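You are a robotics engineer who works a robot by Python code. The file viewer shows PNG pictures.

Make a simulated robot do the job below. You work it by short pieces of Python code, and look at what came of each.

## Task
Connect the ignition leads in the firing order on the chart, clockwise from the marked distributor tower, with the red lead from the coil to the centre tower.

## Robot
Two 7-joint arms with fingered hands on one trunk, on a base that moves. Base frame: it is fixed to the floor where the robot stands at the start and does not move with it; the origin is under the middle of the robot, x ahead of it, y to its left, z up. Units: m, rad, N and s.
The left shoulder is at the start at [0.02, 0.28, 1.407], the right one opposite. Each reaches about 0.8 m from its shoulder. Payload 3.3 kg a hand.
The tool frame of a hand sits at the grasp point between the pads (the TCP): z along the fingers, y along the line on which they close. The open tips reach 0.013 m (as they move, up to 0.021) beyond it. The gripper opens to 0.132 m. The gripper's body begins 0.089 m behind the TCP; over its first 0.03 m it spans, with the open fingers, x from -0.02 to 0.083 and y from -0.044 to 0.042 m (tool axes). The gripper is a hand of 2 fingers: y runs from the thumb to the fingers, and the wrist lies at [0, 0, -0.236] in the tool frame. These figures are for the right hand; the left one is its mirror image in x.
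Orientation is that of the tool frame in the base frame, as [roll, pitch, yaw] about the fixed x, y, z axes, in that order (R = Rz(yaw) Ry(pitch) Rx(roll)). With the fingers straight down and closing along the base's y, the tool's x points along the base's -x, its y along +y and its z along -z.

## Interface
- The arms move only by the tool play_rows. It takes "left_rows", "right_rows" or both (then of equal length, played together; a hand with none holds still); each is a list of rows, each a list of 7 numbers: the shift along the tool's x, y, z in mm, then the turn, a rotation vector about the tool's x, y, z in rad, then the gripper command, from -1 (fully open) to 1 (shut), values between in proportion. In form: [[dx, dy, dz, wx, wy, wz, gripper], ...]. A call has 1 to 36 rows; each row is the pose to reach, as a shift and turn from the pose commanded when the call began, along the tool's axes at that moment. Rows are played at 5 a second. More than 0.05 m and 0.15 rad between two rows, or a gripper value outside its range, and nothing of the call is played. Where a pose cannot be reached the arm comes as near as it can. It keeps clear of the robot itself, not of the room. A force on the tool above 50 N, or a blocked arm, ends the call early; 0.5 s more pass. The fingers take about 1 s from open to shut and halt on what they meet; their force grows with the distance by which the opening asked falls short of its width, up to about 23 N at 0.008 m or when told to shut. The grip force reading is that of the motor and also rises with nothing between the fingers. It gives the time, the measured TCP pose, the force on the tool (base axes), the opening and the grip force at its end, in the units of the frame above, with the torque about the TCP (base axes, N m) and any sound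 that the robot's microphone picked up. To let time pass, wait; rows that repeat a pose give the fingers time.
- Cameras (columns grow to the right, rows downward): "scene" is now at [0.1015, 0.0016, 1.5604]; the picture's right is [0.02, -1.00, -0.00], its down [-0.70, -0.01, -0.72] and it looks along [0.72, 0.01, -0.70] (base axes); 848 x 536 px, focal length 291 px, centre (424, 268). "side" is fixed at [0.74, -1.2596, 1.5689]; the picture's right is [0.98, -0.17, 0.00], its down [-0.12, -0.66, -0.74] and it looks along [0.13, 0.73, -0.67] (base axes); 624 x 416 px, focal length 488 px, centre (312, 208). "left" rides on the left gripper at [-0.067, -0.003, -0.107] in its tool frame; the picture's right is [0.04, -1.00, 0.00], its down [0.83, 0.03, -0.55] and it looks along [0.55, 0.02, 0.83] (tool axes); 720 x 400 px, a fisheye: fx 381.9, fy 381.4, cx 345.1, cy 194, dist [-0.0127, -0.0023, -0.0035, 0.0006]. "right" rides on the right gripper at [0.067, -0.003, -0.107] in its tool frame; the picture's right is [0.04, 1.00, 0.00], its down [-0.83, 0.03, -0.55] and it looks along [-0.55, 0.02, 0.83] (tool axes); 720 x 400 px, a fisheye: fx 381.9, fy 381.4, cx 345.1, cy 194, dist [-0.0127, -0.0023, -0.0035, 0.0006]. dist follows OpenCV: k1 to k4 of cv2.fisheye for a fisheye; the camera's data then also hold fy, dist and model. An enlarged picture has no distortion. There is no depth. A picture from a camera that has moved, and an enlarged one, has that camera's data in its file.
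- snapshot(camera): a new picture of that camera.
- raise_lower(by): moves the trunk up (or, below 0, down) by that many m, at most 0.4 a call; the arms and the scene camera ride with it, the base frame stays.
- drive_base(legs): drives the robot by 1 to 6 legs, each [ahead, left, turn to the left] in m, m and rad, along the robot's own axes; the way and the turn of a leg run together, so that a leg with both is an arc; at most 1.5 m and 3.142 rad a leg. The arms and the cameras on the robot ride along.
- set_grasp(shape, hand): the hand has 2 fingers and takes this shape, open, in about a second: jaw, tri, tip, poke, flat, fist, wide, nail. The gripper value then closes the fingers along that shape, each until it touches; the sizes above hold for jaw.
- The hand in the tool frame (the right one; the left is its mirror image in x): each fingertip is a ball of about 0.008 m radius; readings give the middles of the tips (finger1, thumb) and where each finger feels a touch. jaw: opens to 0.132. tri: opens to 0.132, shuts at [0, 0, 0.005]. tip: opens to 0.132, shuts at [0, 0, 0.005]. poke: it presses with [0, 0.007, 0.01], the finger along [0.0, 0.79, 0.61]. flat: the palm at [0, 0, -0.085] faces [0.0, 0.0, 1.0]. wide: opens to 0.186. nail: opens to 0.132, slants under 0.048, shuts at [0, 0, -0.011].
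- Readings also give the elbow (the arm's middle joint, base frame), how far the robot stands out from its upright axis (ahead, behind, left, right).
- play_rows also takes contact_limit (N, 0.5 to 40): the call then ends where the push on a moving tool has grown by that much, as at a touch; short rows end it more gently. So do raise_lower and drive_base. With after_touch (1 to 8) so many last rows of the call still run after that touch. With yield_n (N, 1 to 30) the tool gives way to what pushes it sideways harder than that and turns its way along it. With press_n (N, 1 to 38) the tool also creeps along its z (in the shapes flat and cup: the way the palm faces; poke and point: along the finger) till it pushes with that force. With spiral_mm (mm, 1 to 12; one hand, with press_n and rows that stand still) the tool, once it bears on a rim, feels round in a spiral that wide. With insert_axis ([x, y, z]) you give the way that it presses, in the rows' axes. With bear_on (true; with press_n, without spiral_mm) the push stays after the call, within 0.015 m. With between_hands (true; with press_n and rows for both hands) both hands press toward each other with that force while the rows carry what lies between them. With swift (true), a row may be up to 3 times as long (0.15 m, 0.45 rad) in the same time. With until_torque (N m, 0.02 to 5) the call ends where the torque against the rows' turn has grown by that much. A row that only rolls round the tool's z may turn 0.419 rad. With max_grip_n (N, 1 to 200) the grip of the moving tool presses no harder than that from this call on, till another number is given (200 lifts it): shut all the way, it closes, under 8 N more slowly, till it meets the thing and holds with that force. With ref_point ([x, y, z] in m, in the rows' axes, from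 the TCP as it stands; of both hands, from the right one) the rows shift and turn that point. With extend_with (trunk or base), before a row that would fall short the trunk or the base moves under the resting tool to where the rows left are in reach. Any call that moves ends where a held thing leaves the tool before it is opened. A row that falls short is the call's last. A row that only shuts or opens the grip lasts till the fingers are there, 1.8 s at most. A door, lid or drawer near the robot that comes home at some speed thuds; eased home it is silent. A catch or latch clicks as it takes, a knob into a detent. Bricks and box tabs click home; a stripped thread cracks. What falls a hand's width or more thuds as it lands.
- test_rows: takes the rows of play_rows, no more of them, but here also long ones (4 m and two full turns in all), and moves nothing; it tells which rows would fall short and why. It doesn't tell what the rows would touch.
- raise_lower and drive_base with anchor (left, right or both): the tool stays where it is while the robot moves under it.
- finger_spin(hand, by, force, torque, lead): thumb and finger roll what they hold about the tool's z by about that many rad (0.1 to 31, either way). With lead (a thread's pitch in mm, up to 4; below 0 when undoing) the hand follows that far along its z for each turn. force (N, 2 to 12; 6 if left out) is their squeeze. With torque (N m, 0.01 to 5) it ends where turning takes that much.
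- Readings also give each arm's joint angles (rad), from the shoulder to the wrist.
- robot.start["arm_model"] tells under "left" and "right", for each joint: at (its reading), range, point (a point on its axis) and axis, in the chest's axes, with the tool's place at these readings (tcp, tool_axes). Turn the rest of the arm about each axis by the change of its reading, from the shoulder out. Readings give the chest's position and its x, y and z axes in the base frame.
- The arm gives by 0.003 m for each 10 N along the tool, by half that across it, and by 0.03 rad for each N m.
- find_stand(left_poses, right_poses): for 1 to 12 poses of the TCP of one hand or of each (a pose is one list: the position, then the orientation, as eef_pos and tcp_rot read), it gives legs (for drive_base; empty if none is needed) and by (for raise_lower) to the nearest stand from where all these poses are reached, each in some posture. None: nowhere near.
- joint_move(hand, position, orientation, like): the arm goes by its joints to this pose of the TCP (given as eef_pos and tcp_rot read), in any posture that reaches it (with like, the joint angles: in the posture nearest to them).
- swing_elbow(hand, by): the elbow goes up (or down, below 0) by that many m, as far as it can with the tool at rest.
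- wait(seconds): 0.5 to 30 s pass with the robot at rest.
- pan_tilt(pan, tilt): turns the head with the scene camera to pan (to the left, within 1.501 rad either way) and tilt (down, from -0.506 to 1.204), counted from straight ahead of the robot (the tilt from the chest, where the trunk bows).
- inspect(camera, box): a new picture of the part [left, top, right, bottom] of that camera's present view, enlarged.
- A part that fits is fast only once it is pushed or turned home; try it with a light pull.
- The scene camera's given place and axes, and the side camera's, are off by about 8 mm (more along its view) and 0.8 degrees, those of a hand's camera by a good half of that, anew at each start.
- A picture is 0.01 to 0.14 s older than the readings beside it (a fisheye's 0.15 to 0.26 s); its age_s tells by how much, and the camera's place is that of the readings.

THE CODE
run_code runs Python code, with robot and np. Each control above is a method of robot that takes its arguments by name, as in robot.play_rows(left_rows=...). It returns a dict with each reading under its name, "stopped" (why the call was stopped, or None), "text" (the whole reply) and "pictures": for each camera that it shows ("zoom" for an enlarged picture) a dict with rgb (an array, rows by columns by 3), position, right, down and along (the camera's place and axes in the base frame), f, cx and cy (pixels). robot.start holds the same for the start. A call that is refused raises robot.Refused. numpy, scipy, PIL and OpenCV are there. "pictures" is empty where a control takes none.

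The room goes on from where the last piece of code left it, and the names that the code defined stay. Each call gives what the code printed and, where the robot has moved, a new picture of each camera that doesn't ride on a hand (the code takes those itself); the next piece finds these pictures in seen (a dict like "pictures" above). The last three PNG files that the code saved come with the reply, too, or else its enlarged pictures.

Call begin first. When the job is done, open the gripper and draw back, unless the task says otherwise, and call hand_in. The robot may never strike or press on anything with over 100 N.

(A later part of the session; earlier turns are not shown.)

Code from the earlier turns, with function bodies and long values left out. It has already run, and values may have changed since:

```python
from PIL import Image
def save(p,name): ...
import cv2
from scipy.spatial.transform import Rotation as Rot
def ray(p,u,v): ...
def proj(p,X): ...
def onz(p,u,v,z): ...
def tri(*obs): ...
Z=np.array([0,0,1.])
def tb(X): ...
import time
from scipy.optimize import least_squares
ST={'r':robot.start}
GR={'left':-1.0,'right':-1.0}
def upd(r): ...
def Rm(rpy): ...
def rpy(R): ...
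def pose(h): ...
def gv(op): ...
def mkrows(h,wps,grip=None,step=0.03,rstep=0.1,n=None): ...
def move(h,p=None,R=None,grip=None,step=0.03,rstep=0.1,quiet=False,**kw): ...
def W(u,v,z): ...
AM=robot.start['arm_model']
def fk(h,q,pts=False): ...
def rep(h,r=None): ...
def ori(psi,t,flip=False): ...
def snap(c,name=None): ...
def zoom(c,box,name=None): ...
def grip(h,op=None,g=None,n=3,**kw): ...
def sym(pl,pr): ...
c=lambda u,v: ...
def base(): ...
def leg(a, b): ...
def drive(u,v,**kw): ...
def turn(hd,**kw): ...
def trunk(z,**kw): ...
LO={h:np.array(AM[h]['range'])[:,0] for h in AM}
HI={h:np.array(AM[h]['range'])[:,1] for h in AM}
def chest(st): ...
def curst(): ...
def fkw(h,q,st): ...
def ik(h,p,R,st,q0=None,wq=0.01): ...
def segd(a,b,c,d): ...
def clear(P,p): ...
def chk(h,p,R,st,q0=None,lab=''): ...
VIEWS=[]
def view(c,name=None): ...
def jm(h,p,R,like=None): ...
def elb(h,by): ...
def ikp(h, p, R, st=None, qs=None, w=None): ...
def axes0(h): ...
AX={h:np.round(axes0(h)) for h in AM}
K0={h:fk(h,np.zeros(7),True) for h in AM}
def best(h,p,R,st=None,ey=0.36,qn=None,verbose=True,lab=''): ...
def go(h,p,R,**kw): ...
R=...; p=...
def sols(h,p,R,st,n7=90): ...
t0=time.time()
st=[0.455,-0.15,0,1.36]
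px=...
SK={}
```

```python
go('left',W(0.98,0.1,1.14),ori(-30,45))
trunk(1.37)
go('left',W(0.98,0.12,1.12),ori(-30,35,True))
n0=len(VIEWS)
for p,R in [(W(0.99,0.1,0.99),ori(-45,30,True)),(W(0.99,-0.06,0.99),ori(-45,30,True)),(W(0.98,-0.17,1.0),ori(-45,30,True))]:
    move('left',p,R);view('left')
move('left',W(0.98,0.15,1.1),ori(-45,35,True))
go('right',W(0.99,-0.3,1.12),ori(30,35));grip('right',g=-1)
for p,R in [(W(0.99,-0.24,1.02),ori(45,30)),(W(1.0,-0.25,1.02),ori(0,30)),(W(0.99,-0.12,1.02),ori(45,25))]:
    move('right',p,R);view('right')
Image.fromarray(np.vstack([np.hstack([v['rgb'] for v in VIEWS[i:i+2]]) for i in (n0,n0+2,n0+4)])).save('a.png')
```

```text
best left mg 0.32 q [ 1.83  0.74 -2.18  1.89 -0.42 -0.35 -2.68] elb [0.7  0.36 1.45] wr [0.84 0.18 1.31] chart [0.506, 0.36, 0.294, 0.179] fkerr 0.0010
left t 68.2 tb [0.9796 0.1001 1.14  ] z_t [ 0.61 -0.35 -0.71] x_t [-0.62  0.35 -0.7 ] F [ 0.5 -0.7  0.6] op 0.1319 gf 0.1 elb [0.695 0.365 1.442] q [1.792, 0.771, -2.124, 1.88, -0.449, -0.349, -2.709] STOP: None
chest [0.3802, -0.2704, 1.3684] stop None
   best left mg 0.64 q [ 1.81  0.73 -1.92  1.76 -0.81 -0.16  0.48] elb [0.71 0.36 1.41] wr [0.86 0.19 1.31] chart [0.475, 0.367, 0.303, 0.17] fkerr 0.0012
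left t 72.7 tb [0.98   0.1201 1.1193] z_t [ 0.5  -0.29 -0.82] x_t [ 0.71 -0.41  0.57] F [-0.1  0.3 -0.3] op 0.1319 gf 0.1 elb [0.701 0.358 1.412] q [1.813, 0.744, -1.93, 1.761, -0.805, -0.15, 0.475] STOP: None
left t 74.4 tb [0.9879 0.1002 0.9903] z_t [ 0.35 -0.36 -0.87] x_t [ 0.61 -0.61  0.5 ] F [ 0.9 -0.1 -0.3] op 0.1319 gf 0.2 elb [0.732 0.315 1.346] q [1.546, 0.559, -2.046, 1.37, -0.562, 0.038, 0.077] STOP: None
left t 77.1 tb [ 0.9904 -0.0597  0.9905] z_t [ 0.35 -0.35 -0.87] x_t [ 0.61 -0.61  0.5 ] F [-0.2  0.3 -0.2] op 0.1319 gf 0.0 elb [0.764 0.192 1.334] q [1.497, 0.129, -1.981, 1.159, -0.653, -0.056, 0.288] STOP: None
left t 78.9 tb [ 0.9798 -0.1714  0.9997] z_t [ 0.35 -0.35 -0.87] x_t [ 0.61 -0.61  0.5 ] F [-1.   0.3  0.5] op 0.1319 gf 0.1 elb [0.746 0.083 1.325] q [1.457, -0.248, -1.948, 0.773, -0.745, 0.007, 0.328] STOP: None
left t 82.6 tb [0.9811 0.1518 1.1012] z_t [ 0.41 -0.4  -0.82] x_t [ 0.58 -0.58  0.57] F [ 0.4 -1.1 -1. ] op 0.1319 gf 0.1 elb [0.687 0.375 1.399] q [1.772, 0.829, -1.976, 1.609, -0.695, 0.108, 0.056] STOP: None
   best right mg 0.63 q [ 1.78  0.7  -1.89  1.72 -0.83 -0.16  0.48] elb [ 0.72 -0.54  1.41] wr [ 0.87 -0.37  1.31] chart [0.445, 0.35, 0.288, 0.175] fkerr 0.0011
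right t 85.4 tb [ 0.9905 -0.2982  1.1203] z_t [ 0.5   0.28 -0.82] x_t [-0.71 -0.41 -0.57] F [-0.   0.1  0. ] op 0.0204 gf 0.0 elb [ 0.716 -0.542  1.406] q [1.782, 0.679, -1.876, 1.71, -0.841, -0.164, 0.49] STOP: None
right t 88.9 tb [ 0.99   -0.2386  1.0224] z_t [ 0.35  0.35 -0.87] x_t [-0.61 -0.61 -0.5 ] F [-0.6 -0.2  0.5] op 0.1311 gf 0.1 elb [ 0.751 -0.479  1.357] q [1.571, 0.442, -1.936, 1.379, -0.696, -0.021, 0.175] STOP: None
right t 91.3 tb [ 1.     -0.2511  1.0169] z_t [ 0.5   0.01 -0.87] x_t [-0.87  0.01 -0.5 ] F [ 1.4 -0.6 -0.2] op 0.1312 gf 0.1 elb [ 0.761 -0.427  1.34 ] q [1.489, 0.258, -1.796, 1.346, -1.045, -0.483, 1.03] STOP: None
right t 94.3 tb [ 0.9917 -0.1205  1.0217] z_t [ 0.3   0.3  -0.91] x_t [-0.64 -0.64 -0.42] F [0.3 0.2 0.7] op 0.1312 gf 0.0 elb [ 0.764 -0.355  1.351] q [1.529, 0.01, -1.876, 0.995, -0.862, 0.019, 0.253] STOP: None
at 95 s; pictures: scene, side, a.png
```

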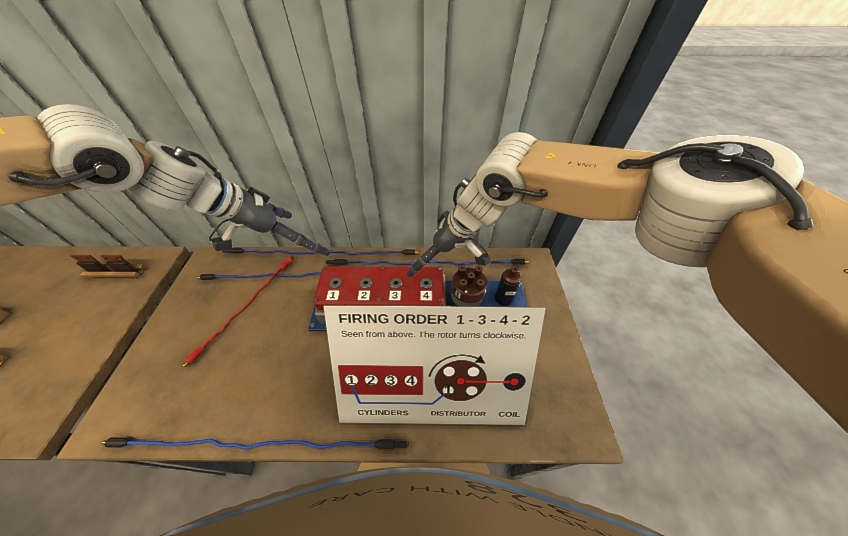

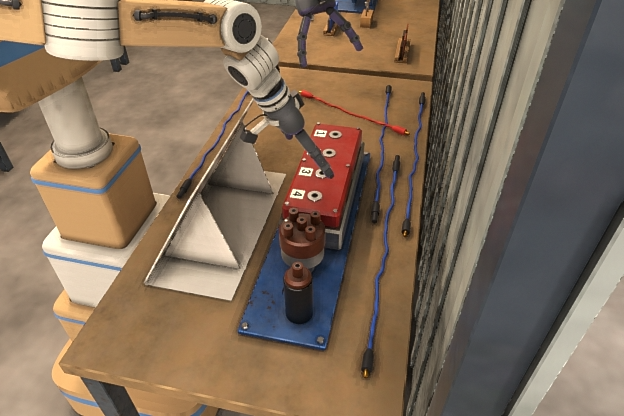

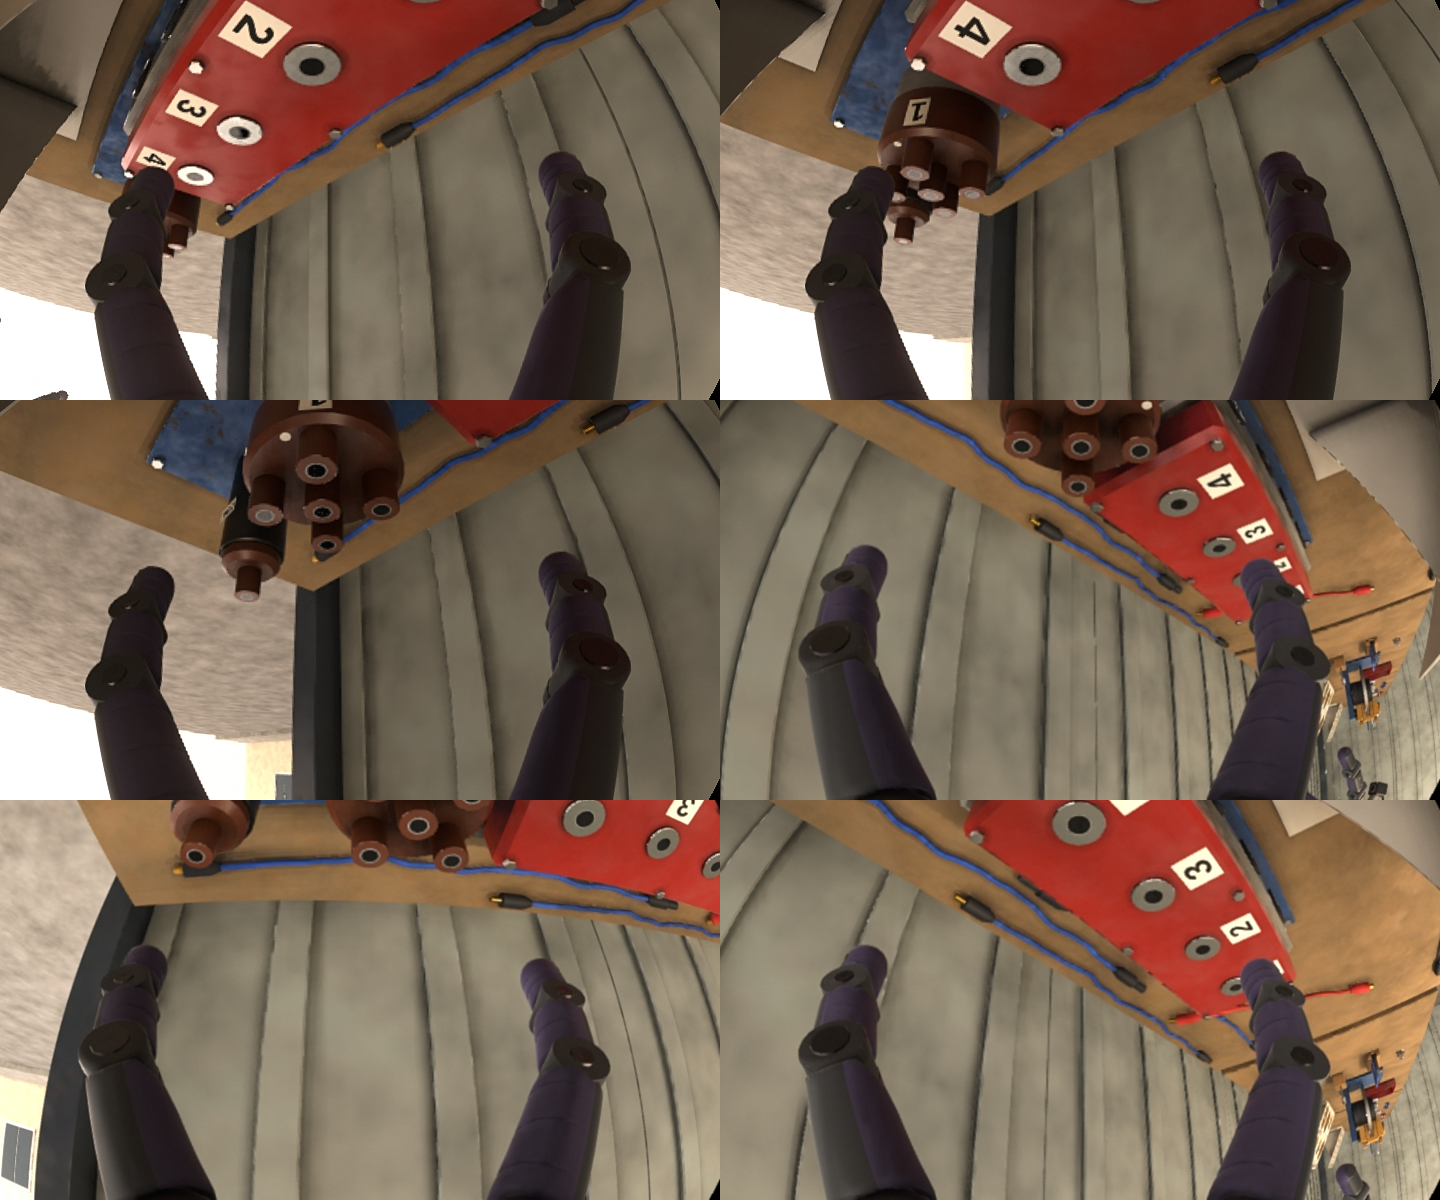

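```python
n1=len(VIEWS)
move('right',W(0.975,-0.33,0.995),ori(20,25));view('right')
move('right',W(0.99,-0.3,1.1),ori(30,40))
go('right',W(1.04,-0.2,1.1),ori(30,50,True));view('right')
move('right',W(1.05,-0.28,1.05),ori(10,55,True));view('right')
move('right',W(1.0,-0.05,1.1),ori(45,50,True));view('right')
move('right',W(0.98,-0.4,1.15),ori(30,50,True))
Image.fromarray(np.vstack([np.hstack([v['rgb'] for v in VIEWS[i:i+2]]) for i in (n1,n1+2)])).save('a.png')
ZD=zoom('side',[200,115,420,285],'b.png');ZD['cam']='side'
s=snap('scene');a=proj(s,W(1,-0.1,0.9));ZS3=zoom('scene',[a[0]-115,a[1]-70,a[0]+115,a[1]+70],'c.png');ZS3['cam']='scene'
```

```text
right t 97.5 tb [ 0.9757 -0.3307  0.9945] z_t [ 0.4   0.14 -0.91] x_t [-0.85 -0.31 -0.42] F [-0.2  1.2 -0.3] op 0.1312 gf 0.1 elb [ 0.73  -0.518  1.346] q [1.482, 0.583, -1.873, 1.478, -0.833, -0.265, 0.494] STOP: None
right t 99.4 tb [ 0.989  -0.2989  1.1006] z_t [ 0.56  0.32 -0.77] x_t [-0.66 -0.39 -0.64] F [-0.4 -0.3  0.2] op 0.1312 gf 0.0 elb [ 0.703 -0.563  1.377] q [1.588, 0.763, -1.772, 1.765, -0.735, -0.318, 0.354] STOP: None
   best right mg 0.51 q [ 0.7   0.17 -0.33  1.5  -0.96 -0.96  2.48] elb [ 0.68 -0.41  1.17] wr [ 0.88 -0.29  1.25] chart [0.226, 0.201, 0.222, 0.19] fkerr 0.0002
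right t 101.9 tb [ 1.0398 -0.2003  1.0995] z_t [ 0.66  0.38 -0.64] x_t [0.56 0.32 0.77] F [-0.3  0.5  0.7] op 0.1312 gf 0.1 elb [ 0.683 -0.415  1.174] q [0.712, 0.166, -0.363, 1.478, -0.935, -0.953, 2.485] STOP: None
right t 103.5 tb [ 1.0508 -0.2798  1.0499] z_t [ 0.8   0.15 -0.58] x_t [0.57 0.1  0.82] F [-0.4 -0.6  0.5] op 0.1312 gf 0.1 elb [ 0.631 -0.46   1.148] q [0.525, 0.332, -0.595, 1.578, -0.218, -0.941, 2.321] STOP: None
right t 106.6 tb [ 1.0001 -0.0503  1.1009] z_t [ 0.55  0.54 -0.64] x_t [0.45 0.45 0.77] F [0.  0.  0.4] op 0.1312 gf 0.0 elb [ 0.691 -0.349  1.183] q [0.77, -0.059, -0.534, 1.335, -0.833, -0.923, 2.334] STOP: None
right t 110.5 tb [ 0.981  -0.3993  1.149 ] z_t [ 0.66  0.38 -0.64] x_t [0.56 0.32 0.77] F [-0.4 -0.5  0. ] op 0.1312 gf 0.1 elb [ 0.623 -0.587  1.234] q [0.686, 0.806, -0.243, 1.791, -1.3, -0.436, 2.922] STOP: None
at 111 s; pictures: scene, side, a.png, b.png, c.png
```

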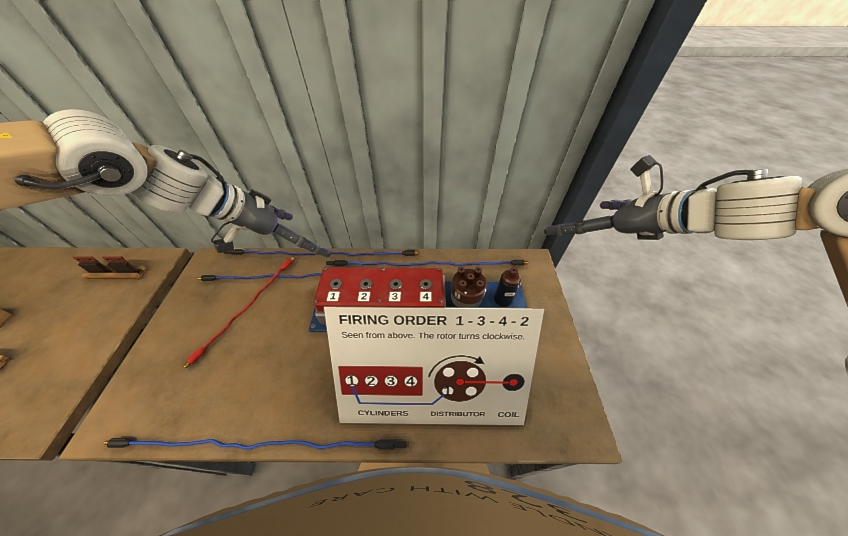

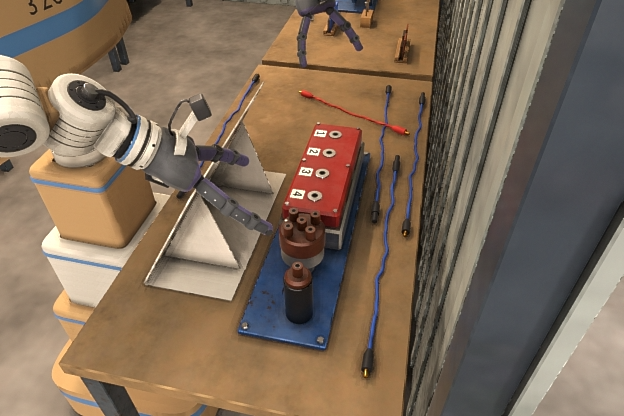

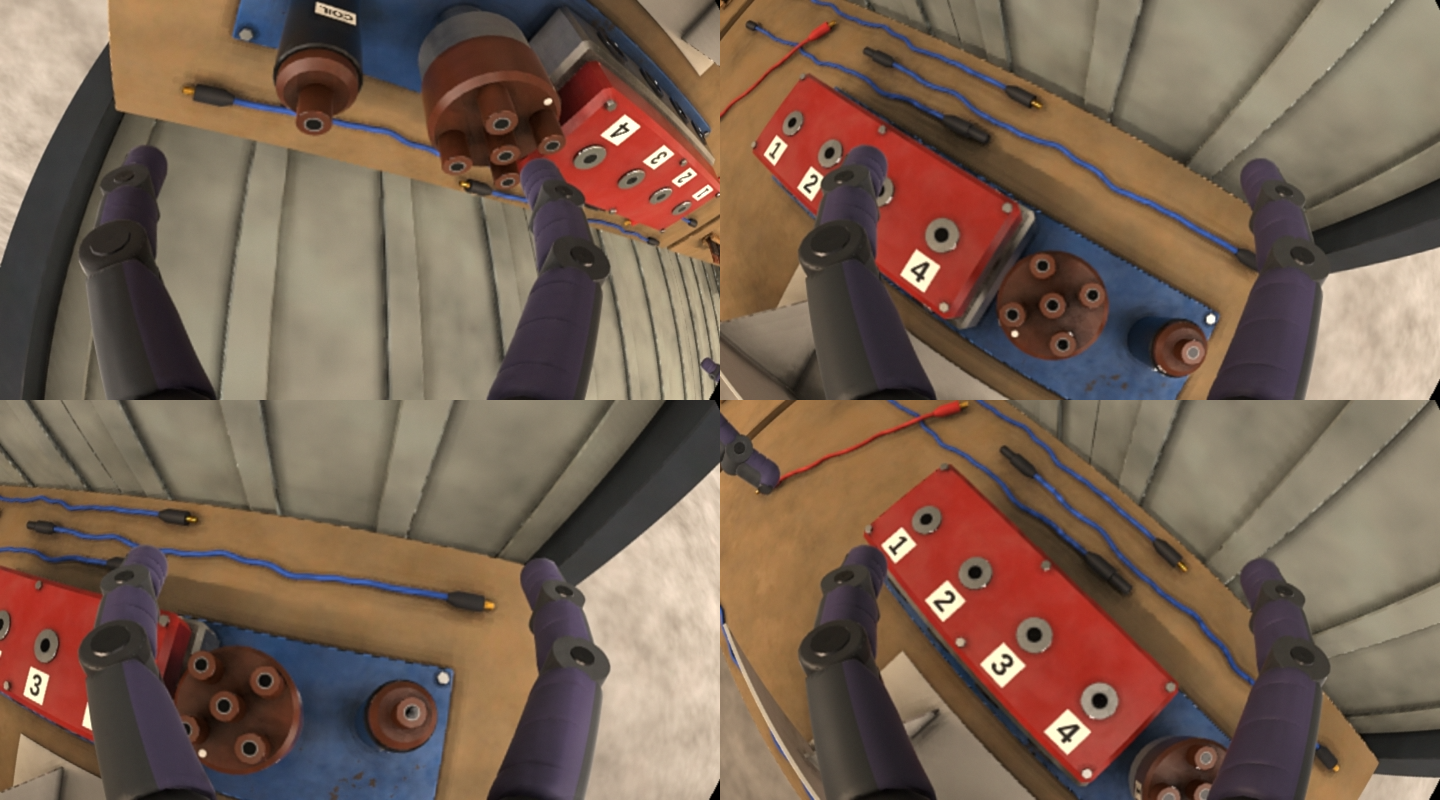

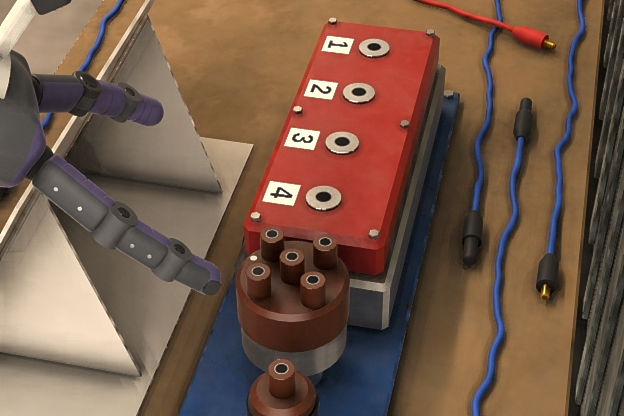

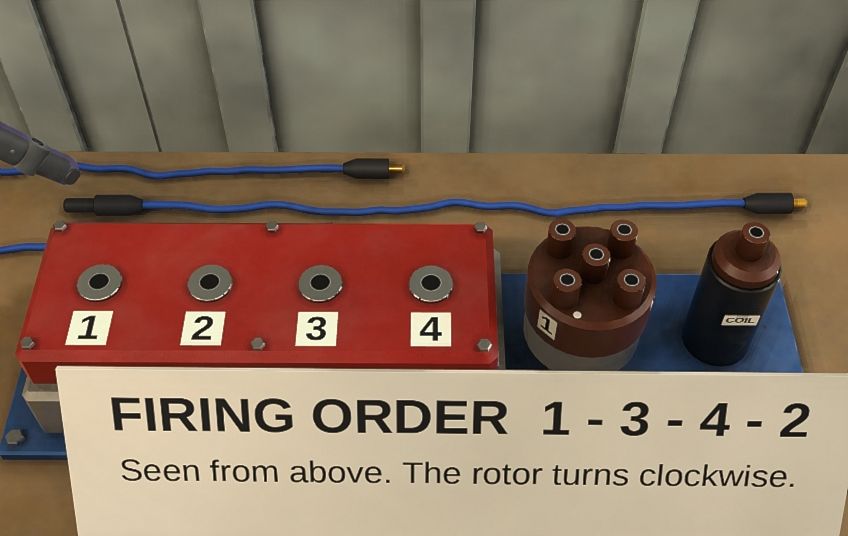

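```python
from scipy.ndimage import map_coordinates,gaussian_filter
px.update({5:dict(w2=(311,67),w3=(239,132),w4=(196,177)),6:dict(w4=(311,66),FL=(195,174),BL=(252,193),C=(212,195),coil=(183,240)),
7:dict(FL=(316,70),C=(322,112),BL=(381,110),FR=(265,115),BR=(327,145),coil=(247,196)),
8:dict(BR=(301,46),C=(361,47),FL=(419,51),BL=(358,86),w4=(457,104),w3=(499,148)),
9:dict(coil=(195,56),BR=(369,56),C=(418,26),BL=(451,61),w4=(583,19),w3=(661,44)),
10:dict(w4=(359,25),w3=(432,97),w2=(482,149)),
11:dict(coil=(314,124),FR=(501,123),BR=(457,166),C=(505,155),FL=(553,145),BL=(507,182),w4=(590,158),w3=(631,179),w2=(660,196),w1=(682,208)),
12:dict(w1=(72,122),w2=(109,153),w4=(221,235),BL=(322,266),BR=(373,295),C=(332,305),FL=(292,314),FR=(343,345),coil=(472,353)),
13:dict(w3=(45,246),BL=(201,264),BR=(265,281),C=(224,305),FR=(250,348),coil=(411,312)),
14:dict(w1=(206,120),w2=(254,173),w3=(314,235),w4=(379,301),BL=(485,357))})
VIEWS+= [ZD,ZS3]
px[15]=dict(w1=(374,46),w2=(359,92),w3=(342,142),w4=(323,196),FL=(272,234),BL=(325,242),C=(292,257),FR=(258,271),BR=(313,279),coil=(282,369))
px[16]=dict(w1=(99,281),w2=(209,281),w3=(320,282),w4=(430,283),BL=(562,229),BR=(624,229),C=(596,254),FL=(567,279),FR=(631,280),coil=(756,231))
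def projn(p,X):
    d=np.atleast_2d(X)-np.array(p['position']);x=d@p['right'];y=d@p['down'];z=d@p['along']
    if p.get('dist') is not None:
        r=np.hypot(x,y);t=np.arctan2(r,z);k=p['dist'];td=t*(1+k[0]*t**2+k[1]*t**4+k[2]*t**6+k[3]*t**8)
        return np.c_[p['cx']+p['f']*td*x/r,p['cy']+p['fy']*td*y/r]
    return np.c_[p['cx']+p['f']*x/z,p['cy']+p['f']*y/z]
def refine(p,X,uv,rad,rng=2.5):
    g=gaussian_filter(np.asarray(p['rgb'],float)[:,:,1:].mean(2),0.6)
    a=np.linspace(0,2*np.pi,48,endpoint=False);ring=np.c_[np.cos(a),np.sin(a),0*a];c0=projn(p,X)[0]
    ci=projn(p,X+ring*rad*0.8)-c0;co=projn(p,X+ring*rad*1.13)-c0
    bs=None
    for dx in np.arange(-rng,rng+.01,.2):
        for dy in np.arange(-rng,rng+.01,.2):
            o=np.array(uv)+[dx,dy];s=(map_coordinates(g,(co+o).T[::-1],order=1)-map_coordinates(g,(ci+o).T[::-1],order=1)).mean()
            if bs is None or s>bs[0]: bs=(s,o)
    return bs[1]
OBS=[(i,n,refine(VIEWS[i],SK[n],px[i][n],0.0066 if n[0]=='w' else 0.0040)) for i in px for n in px[i]]
names=list(SK);cams=['left','right','side','scene']
def corr(p,c):
    B=np.column_stack([p['right'],p['down'],p['along']]);B2=B@cv2.Rodrigues(np.array(c[3:6],float))[0]
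    q=dict(p);q['position']=np.array(p['position'])+B@c[:3];q['right'],q['down'],q['along']=B2.T;return q
def res(x):
    X=x[:30].reshape(10,3);C=x[30:54].reshape(4,6);Dv=x[54:].reshape(-1,6)
    PV=[corr(corr(v,C[cams.index(v['cam'])]),Dv[i]) for i,v in enumerate(VIEWS)]
    r=[(projn(PV[i],X[names.index(n)])[0]-uv)/0.4 for i,n,uv in OBS]
    return np.r_[np.concatenate(r),(C/np.array([.005]*3+[.01]*3)).ravel(),(Dv/np.array([.0005]*3+[.0015]*3)).ravel()]
x0=np.r_[np.array([SK[n] for n in names]).ravel(),np.zeros(24+6*len(VIEWS))]
s=least_squares(res,x0,loss='soft_l1',x_scale=0.001,max_nfev=30)
X=s.x[:30].reshape(10,3);CAL=dict(zip(cams,s.x[30:54].reshape(4,6)))
for n,x in zip(names,X): SK[n]=x;print(n,tb(x))
print(CAL);e=s.fun[:2*len(OBS)]*0.4;print('rms px',np.sqrt((e**2).mean()),np.abs(e).max());print(s.x[54:].reshape(-1,6)*1000)
```

```text
w1 [0.9997 0.1378 0.8955]
w2 [1.0003 0.0578 0.8955]
w3 [ 1.001  -0.022   0.8956]
w4 [ 1.0015 -0.102   0.8958]
FL [ 0.9804 -0.1951  0.9309]
BL [ 1.024  -0.1948  0.9309]
BR [ 1.0245 -0.2384  0.9307]
FR [ 0.9809 -0.2387  0.9307]
C [ 1.0024 -0.2167  0.9309]
coil [ 1.0233 -0.331   0.9306]
{'left': array([-0.0036, -0.0011,  0.004 , -0.0005, -0.001 , -0.0027]), 'right': array([-0.0012,  0.0034, -0.0002,  0.0081,  0.004 ,  0.0055]), 'side': array([ 0.0008, -0.0017, -0.0085,  0.003 , -0.0017,  0.0019]), 'scene': array([ 0.0057, -0.0059, -0.0027,  0.0056, -0.0101, -0.0095])}
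rms px 1.084233289226621 9.74727169641983
[[ 0.08    0.1587  0.0239 -0.6404  0.3153  0.8502]
 [-0.2008 -0.4117  0.3134  1.5067 -0.8422 -0.0456]
 [-0.8218  0.1782 -0.1873 -0.0237 -0.691   0.0215]
 [ 1.1153 -0.5628 -0.0042  1.2587  2.4271 -0.4223]
 [ 0.603   0.388   0.5915 -0.7454  1.3545  0.1206]
 [ 0.1265 -0.0447 -0.1339 -0.2049  0.2762 -0.3394]
 [-0.1949 -0.2711 -0.6679 -0.2145 -2.3667 -0.157 ]
 [-0.3321  0.4588  0.0701 -0.3513 -0.2593  0.0008]
 [-0.6097  0.0852 -0.3547 -0.3396  0.653  -0.233 ]
 [ 0.5639 -0.1237 -0.3596  0.3539  0.6599  0.5208]
 [ 0.2657  0.1935 -0.0482 -0.5686  0.5645  0.4531]
 [-0.2584  0.1454  0.2296 -0.302  -1.4201  0.2834]
 [-0.0129 -0.1821  0.0752  0.9428 -0.7771 -0.2757]
 [-0.0968 -0.0813  0.0631  0.1887 -0.1512  0.2322]
 [ 0.106  -0.0045  0.3408 -0.0292  0.2266 -0.9852]
 [ 0.0077 -0.0161 -0.0432  0.0639 -0.0385  0.0414]
 [ 0.0379 -0.0379 -0.0238  0.1106 -0.1606 -0.1561]]
at 111 s; pictures: none, as the robot has not moved
```

```python
def cal(p,c=None): return corr(p,CAL[c or p['cam']])
_snap0=snap;_zoom0=zoom
def snap(c,name=None):
    p=cal(_snap0(c,name),c);p['cam']=c;return p
def zoom(c,box,name=None):
    p=cal(_zoom0(c,box,name),c);p['cam']=c;return p
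def look(c,X,half,name=None):
    p=snap(c);a=projn(p,X)[0];H,Wd=p['rgb'].shape[:2];hw=half*Wd/H
    a=np.clip(a,[hw,half],[Wd-hw,H-half])
    return zoom(c,[a[0]-hw,a[1]-half,a[0]+hw,a[1]+half],name)
zd=cal(ZD);zs=cal(ZS3)
print('C pin tip',tb(tri((zd,545,297),(zs,405,169))[0]),tri((zd,545,297),(zs,405,169))[1])
print('B nose tip',tb(tri((zd,527,101),(zs,65,205))[0]))
Z1=look('scene',W(0.65,-0.03,0.78),28,'a.png');Z2=look('scene',W(0.64,0.59,0.78),28,'b.png');Z3=look('scene',W(0.83,0.5,0.78),28,'c.png')
for z in (Z1,Z2,Z3): print(z['f'])
```

```text
C pin tip [ 1.2043 -0.0763  0.7905] [0.8, 0.8]
B nose tip [1.1581 0.2258 0.7896]
2772.7
2772.7
2772.7
at 111 s; pictures: a.png, b.png, c.png
```

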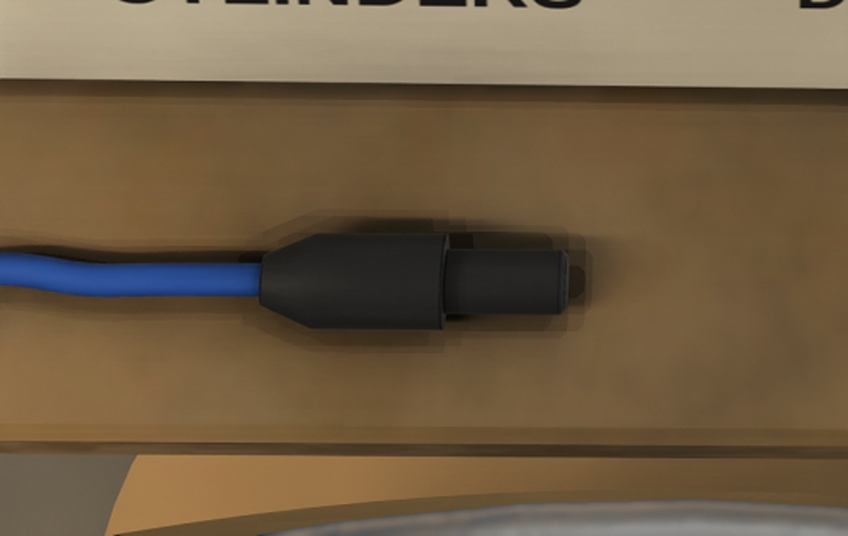

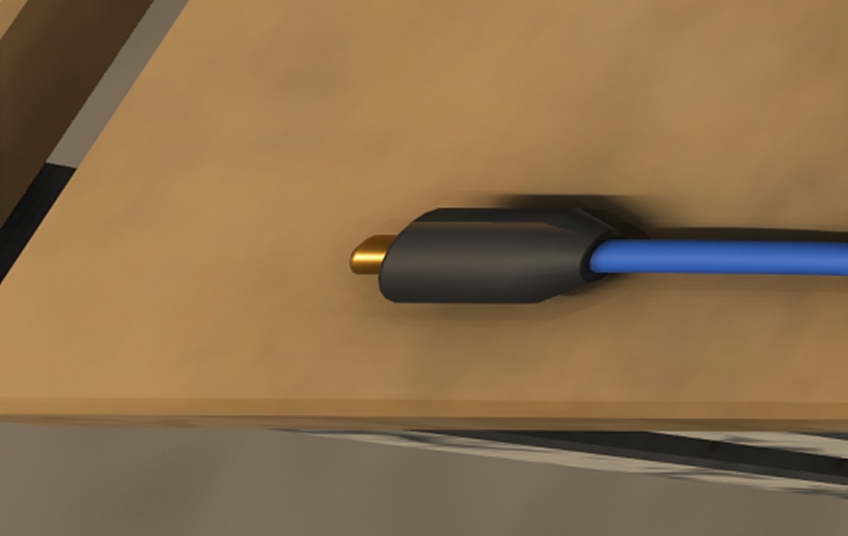

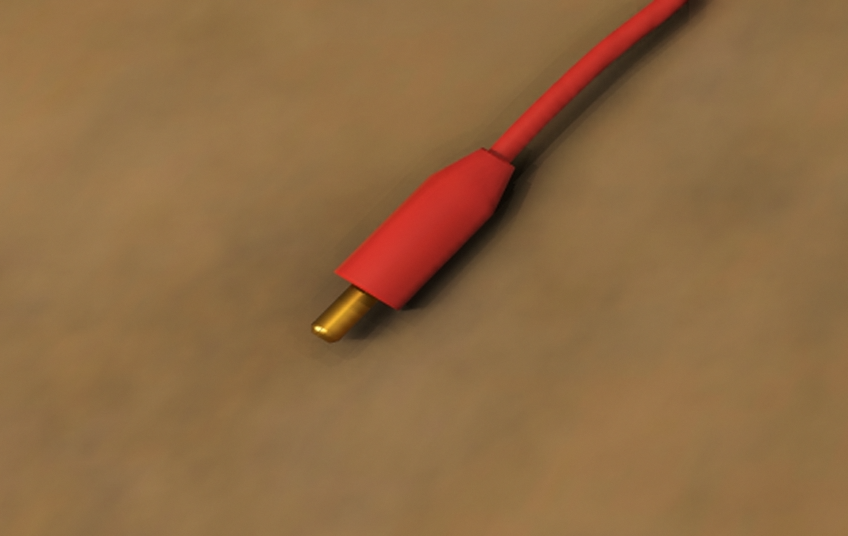

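```python
for n,(z,pts) in dict(nose=(Z1,[(260,280),(315,281),(445,282),(566,283),(380,234),(380,329),(500,251),(500,314),(200,264),(200,296),(400,441)]),pin=(Z2,[(605,256),(405,255),(357,254),(480,209),(480,302),(400,413)]),red=(Z3,[(499,157),(368,289),(322,333)])).items():
    print(n,[tb(onz(z,*p,0.79)).round(4)[:2].tolist() for p in pts])
for st in ([0.25,0.55,0,1.25],[0.25,0.45,30,1.25],[0.3,0.3,45,1.25],[0.25,0.35,60,1.25],[0.3,0.3,45,1.35],[0.3,0.3,30,1.3]):
    best('right',W(0.636,0.58,0.79),ori(90,55,True),st,lab=str(st))
```

```text
nose [[0.6462, 0.0061], [0.6462, -0.0065], [0.6464, -0.0363], [0.6466, -0.064], [0.6557, -0.0205], [0.637, -0.0223], [0.6527, -0.0485], [0.6403, -0.0493], [0.6491, 0.0203], [0.6428, 0.0194], [0.6158, -0.0287]]
pin [[0.6414, 0.5406], [0.6409, 0.5868], [0.641, 0.598], [0.6503, 0.5757], [0.632, 0.5633], [0.6107, 0.5668]]
red [[0.859, 0.4867], [0.8214, 0.5039], [0.8093, 0.51]]
[0.25, 0.55, 0, 1.25]   best right mg 0.68 q [ 0.89  0.28 -1.51  1.1  -0.54  0.29  2.18] elb [0.5  0.22 1.07] wr [0.64 0.39 0.93] chart [0.343, 0.299, 0.3, 0.324] fkerr 0.0008
[0.25, 0.45, 30, 1.25]   best right mg 0.61 q [ 0.12  0.31 -0.33  1.54 -0.86 -0.36  1.81] elb [0.5  0.18 0.97] wr [0.64 0.39 0.93] chart [0.283, 0.255, 0.265, 0.325] fkerr 0.0002
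[0.3, 0.3, 45, 1.25]   best right mg 0.75 q [ 0.25  0.35 -0.83  1.56 -0.25 -0.46  2.05] elb [0.63 0.12 0.98] wr [0.64 0.39 0.93] chart [0.16, 0.16, 0.261, 0.325] fkerr 0.0004
[0.25, 0.35, 60, 1.25]   best right mg 0.67 q [-0.28  0.27  0.03  1.82 -0.6  -0.44  1.81] elb [0.55 0.15 0.97] wr [0.64 0.39 0.93] chart [0.235, 0.226, 0.262, 0.325] fkerr 0.0002
[0.3, 0.3, 45, 1.35]   best right mg 0.55 q [ 0.54  0.28 -1.55  1.01  0.19 -0.09  2.45] elb [0.66 0.19 1.1 ] wr [0.64 0.39 0.93] chart [0.218, 0.218, 0.277, 0.325] fkerr 0.0008
[0.3, 0.3, 30, 1.3]   best right mg 0.50 q [ 0.7   0.1  -1.56  0.98 -0.07 -0.08  2.41] elb [0.62 0.16 1.08] wr [0.64 0.39 0.93] chart [0.224, 0.223, 0.277, 0.325] fkerr 0.0008
at 111 s; pictures: none, as the robot has not moved
```

```python
move('left',W(0.95,0.2,1.17),ori(-45,45,True))
drive(0.25,-0.1);drive(0.25,0.55)
go('left',W(0.6,0.85,1.2),ori(0,60,True))
go('right',W(0.641,0.52,1.05),ori(90,55,True))
trunk(1.25)
grip('right',0.04)
move('right',W(0.641,0.545,0.84),ori(90,55,True))
upd(robot.pan_tilt(pan=0,tilt=0.9))
P1=snap('right','a.png')
```

```text
left t 111.8 tb [0.9494 0.1993 1.1675] z_t [ 0.5 -0.5 -0.7] x_t [ 0.5  -0.5   0.71] F [ 0.5 -0.4  0.1] op 0.1319 gf 0.0 elb [0.608 0.441 1.402] q [1.834, 1.168, -1.904, 1.819, -0.663, 0.157, -0.052] STOP: None
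base [ 0.2528 -0.1044  0.2603] stop None
base [0.2467 0.5504 0.1457] stop None
   no solution
Traceback (most recent call last):
  File "code21", line 4, in <module>
    go('left',W(0.6,0.85,1.2),ori(0,60,True))
    ~~^^^^^^^^^^^^^^^^^^^^^^^^^^^^^^^^^^^^^^^
  File "code14", line 46, in go
    if q is None: raise Exception('no ik')
                  ^^^^^^^^^^^^^^^^^^^^^^^^
Exception: no ik
at 117 s; pictures: scene, side
```

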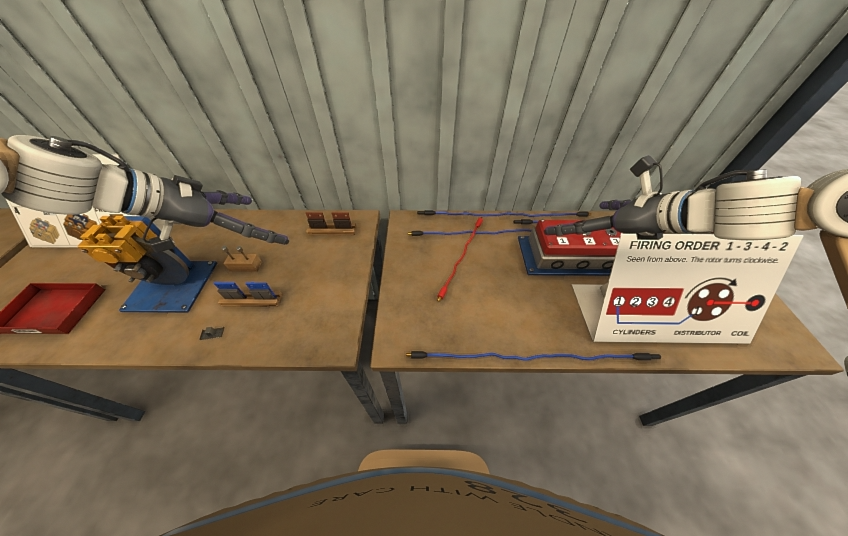

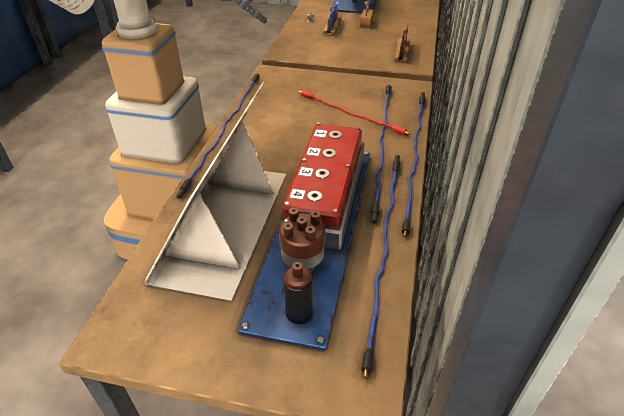

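```python
go('right',W(0.641,0.52,1.05),ori(90,55,True))
trunk(1.25)
grip('right',0.04)
move('right',W(0.641,0.545,0.85),ori(90,55,True))
P1=snap('right','a.png')
```

```text
best right mg 0.56 q [ 0.96  0.57 -1.16  1.57 -0.9   0.16  2.35] elb [0.49 0.14 1.24] wr [0.64 0.33 1.19] chart [0.411, 0.344, 0.344, 0.348] fkerr 0.0006
right t 119.0 tb [0.6406 0.5191 1.0496] z_t [ 0.    0.82 -0.58] x_t [0.   0.58 0.82] F [0.  1.2 0.6] op 0.1312 gf 0.0 elb [0.484 0.139 1.234] q [0.939, 0.559, -1.122, 1.566, -0.935, 0.143, 2.334] STOP: None
chest [0.4478, 0.4068, 1.2474] stop None
right t 124.6 tb [0.6393 0.5475 0.8476] z_t [-0.    0.82 -0.57] x_t [0.   0.57 0.82] F [ 0.3 -0.1  0.8] op 0.0392 gf 0.0 elb [0.47  0.192 1.048] q [0.737, 0.351, -0.904, 1.265, -1.042, 0.033, 1.981] STOP: None
at 125 s; pictures: scene, side, a.png
```

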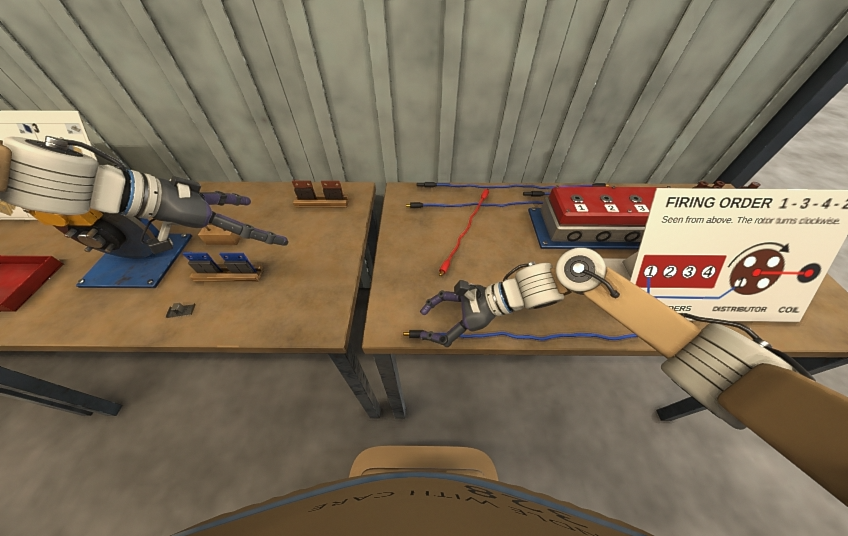

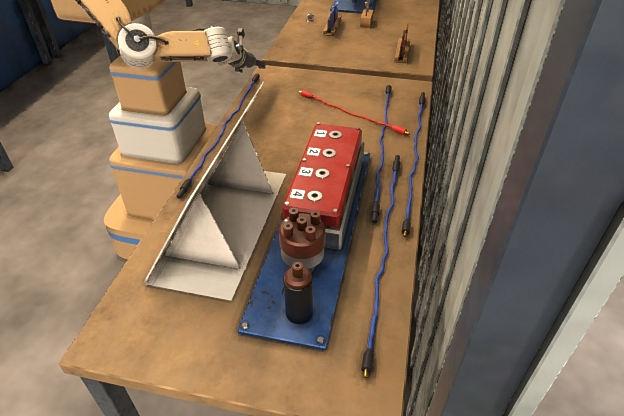

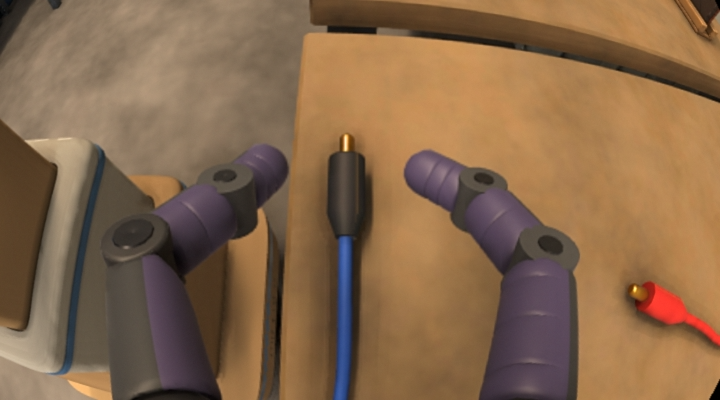

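```python
Z4=look('scene',W(0.64,0.575,0.79),28,'b.png')
print(tb(tri((P1,346.5,134),(Z2,357,254))[0]),tri((P1,346.5,134),(Z2,357,254))[1])
for p in [(346.5,134),(346.5,153),(345.5,236),(329,190),(365,190)]: print(tb(onz(P1,*p,0.79)))
def settle(h,p,R,tol=0.0007,n=3,**kw):
    for i in range(n):
        move(h,p,R,quiet=True,step=0.015,rstep=0.06,**kw)
        pp,RR=pose(h)
        if np.linalg.norm(pp-p)<tol and np.linalg.norm(Rot.from_matrix(R.T@RR).as_rotvec())<0.008: break
        if ST['r']['stopped']: break
    rep(h)
R=ori(90,55,True)
settle('right',W(0.640,0.564,0.808),R)
P2=snap('right','a.png')
```

```text
[0.6415 0.6014 0.7864] [0.1, 0.1]
[0.6415 0.5992 0.79  ]
[0.6417 0.5877 0.79  ]
[0.642  0.5436 0.79  ]
[0.6335 0.5668 0.79  ]
[0.6511 0.5674 0.79  ]
right t 126.5 tb [0.6395 0.5632 0.8092] z_t [-0.    0.82 -0.58] x_t [0.   0.58 0.82] F [-0.3  0.3  0. ] op 0.0392 gf 0.0 elb [0.468 0.22  1.045] q [0.735, 0.258, -0.965, 1.07, -0.974, 0.07, 1.864] STOP: None
at 127 s; pictures: scene, side, b.png, a.png
```

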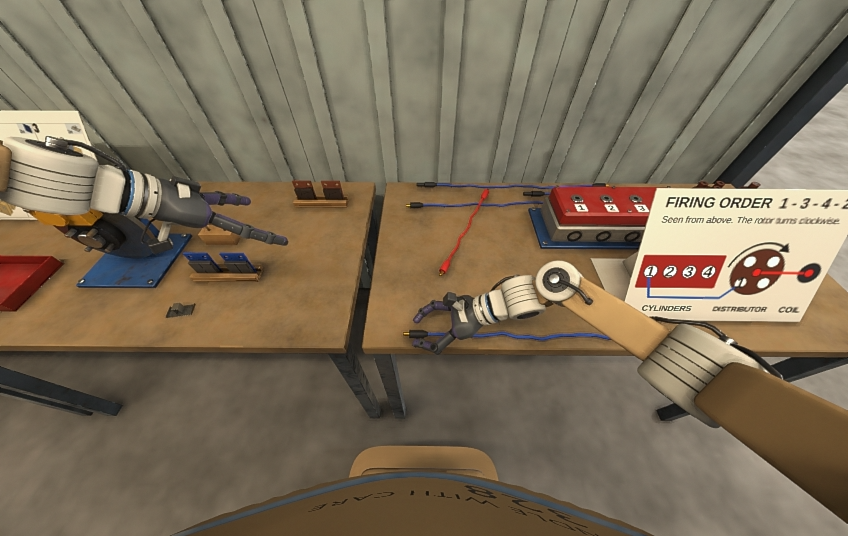

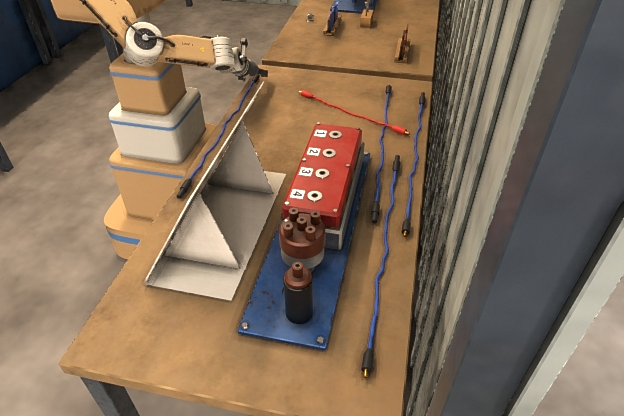

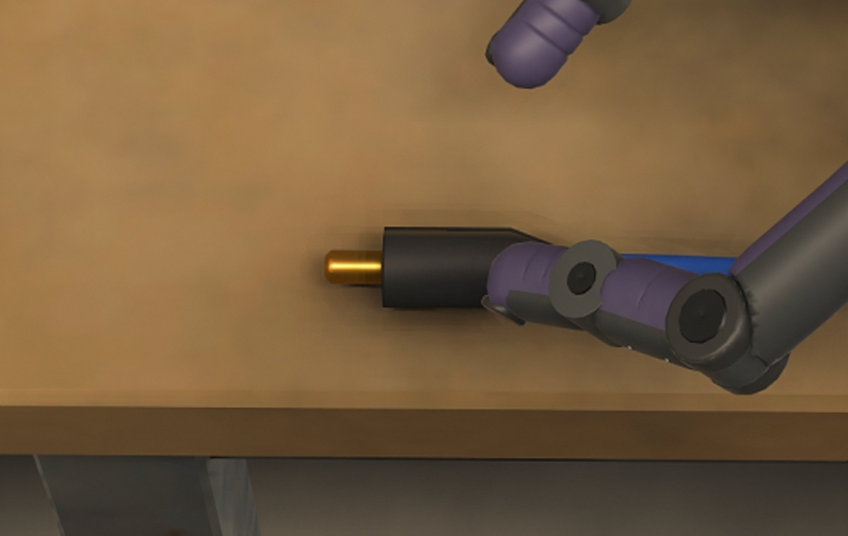

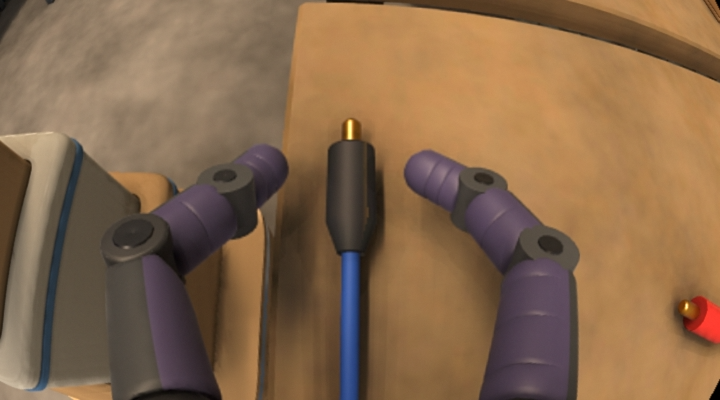

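```python
print(tb(tri((P2,351,118),(Z4,326,267))[0]),tri((P2,351,118),(Z4,326,267))[1])
print(tb(tri((P2,351,141),(Z4,383,267))[0]))
grip('right',0.032)
r=move('right',W(0.6412,0.5645,0.782),R,step=0.002,contact_limit=2.5)
print(r['text'])
def tips(h):
    p,R=pose(h);return np.array([p+R@np.array(t) for t in ST['r'][h+'_fingertips']])
print([tb(t) for t in tips('right')])
```

```text
[0.6422 0.5981 0.7885] [0.7, 0.7]
[0.6417 0.5849 0.7911]
right t 130.3 tb [0.6417 0.5643 0.792 ] z_t [ 0.    0.82 -0.57] x_t [0.   0.57 0.82] F [-0.7  0.1  1.4] op 0.0312 gf 0.1 elb [0.472 0.226 1.043] q [0.737, 0.229, -0.99, 0.967, -0.946, 0.117, 1.801] STOP: stopped in row 11 (right hand): the force on the tool changed by as much as was asked; the commanded pose now lies on the row's line, as far along as the tool got
   >> right_touch: [-, [-0.005, -0.0266, 0.0138]]
   >> stopped in row 11 (right hand): the force on the tool changed by as much as was asked; the commanded pose now lies on the row's line, as far along as the tool got
time: 130.3
left_eef_pos: [1.015, 0.49, 1.0398]
left_tcp_rot: [3.138, -0.791, -1.185]
left_wrist_force: [-0.2, 0.2, -0.4]
left_ft_torque: [0.05, 0.04, 0.01]
left_opening: 0.1319
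left_finger_force: 0.1
left_shape: jaw
left_fingertips: [[0.0001, 0.0739, 0.0048], [0.0007, -0.0757, 0.0046]]
left_joint angles: [1.295, 1.154, -1.124, 1.791, -0.993, 0.068, -0.171]
left_elbow: [0.7992, 0.8398, 1.2202]
right_eef_pos: [0.8118, 0.267, 0.792]
right_tcp_rot: [-3.14, -0.963, 1.164]
right_wrist_force: [-0.6, 0.4, 1.4]
right_ft_torque: [0.03, 0.03, -0.01]
right_opening: 0.0312
right_finger_force: 0.1
right_shape: jaw
right_fingertips: [[-0.0001, 0.0245, 0.0053], [0.0002, -0.024, 0.0053]]
right_touch: [-, [-0.005, -0.0266, 0.0138]]
right_joint angles: [0.737, 0.229, -0.99, 0.967, -0.946, 0.117, 1.801]
right_elbow: [0.5231, 0.0219, 1.0427]
right joints allow a turn about the tool's z of: [1.92, -5.934]
trunk travel left (down, up): [-0.528, 0.233]
robot x, y, heading: [0.4429, 0.409, -0.401]
stands out: [0.567, 0.304, 0.606, 0.399]
chest position: [0.4477, 0.4071, 1.2476]
chest axes: [[0.9208, -0.3897, -0.0158], [0.3897, 0.9209, -0.0007], [0.0148, -0.0055, 0.9999]]
head pan, tilt: [0.0, 0.901]
stopped in row 11 (right hand): the force on the tool changed by as much as was asked; the commanded pose now lies on the row's line, as far along as the tool got
[array([0.6663, 0.5686, 0.7889]), array([0.6178, 0.5688, 0.7892])]
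at 130 s; pictures: scene, side
```

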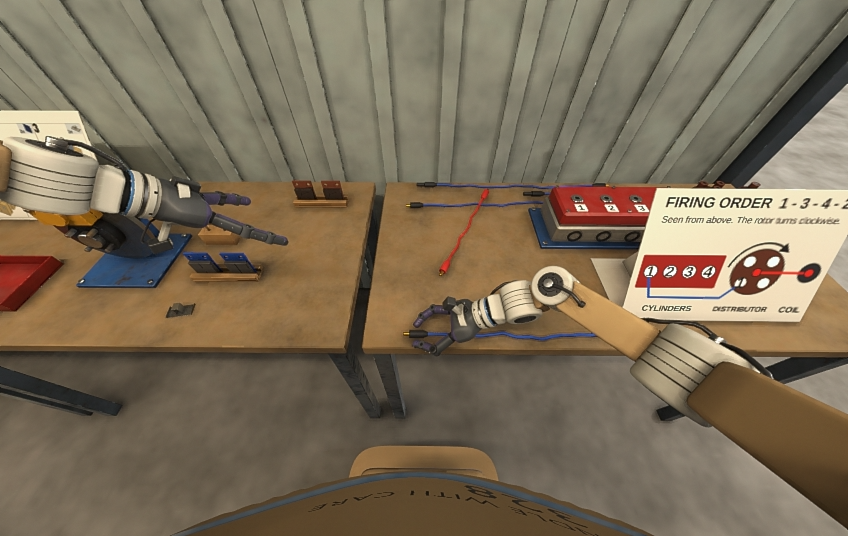

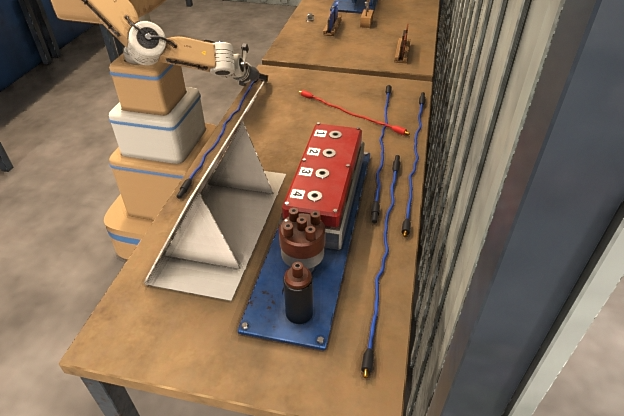

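```python
GR['right']=gv(0.032)
upd(robot.play_rows(right_rows=[list(map(float,list(pose('right')[1].T@Z*0.4)+[0,0,0,GR['right']]))]))
grip('right',0.022,n=3)
r=grip('right',g=1,n=6);rep('right');print(r['right_fingertips'])
a=snap('right')
move('right',pose('right')[0]+Z*0.06,None,step=0.01);print(ST['r']['right_fingertips'])
b=snap('right')
Image.fromarray(np.hstack([a['rgb'],b['rgb']])).save('a.png')
look('scene',pose('right')[0],45,'b.png');
```

```text
right t 134.4 tb [0.6432 0.5631 0.793 ] z_t [ 0.    0.82 -0.57] x_t [0.   0.57 0.82] F [-0.6 -0.1 -0.3] op 0.0185 gf 23.2 elb [0.472 0.229 1.044] q [0.738, 0.23, -0.988, 0.97, -0.948, 0.117, 1.803] STOP: None
   >> left_mean force: [0.06, -0.04, 0.15]
   >> right_mean force: [-0.18, -0.03, 0.07]
   >> right_touch: [[0.0001, 0.0086, 0.0031], [0.0001, -0.0095, 0.0027]]
[[0.0, 0.0132, 0.0039], [0.0006, -0.0152, 0.0036]]
right t 136.1 tb [0.6424 0.5631 0.8523] z_t [ 0.    0.82 -0.57] x_t [0.   0.57 0.82] F [ 0.4  0.6 -0.1] op 0.0185 gf 23.0 elb [0.474 0.202 1.044] q [0.744, 0.304, -0.89, 1.251, -1.047, -0.009, 1.991] STOP: None
   >> right_touch: [[-0.0002, 0.0077, 0.0029], [0.0003, -0.0093, 0.0022]]
[[0.0, 0.0132, 0.0039], [0.0006, -0.0152, 0.0036]]
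at 136 s; pictures: scene, side, a.png, b.png
```

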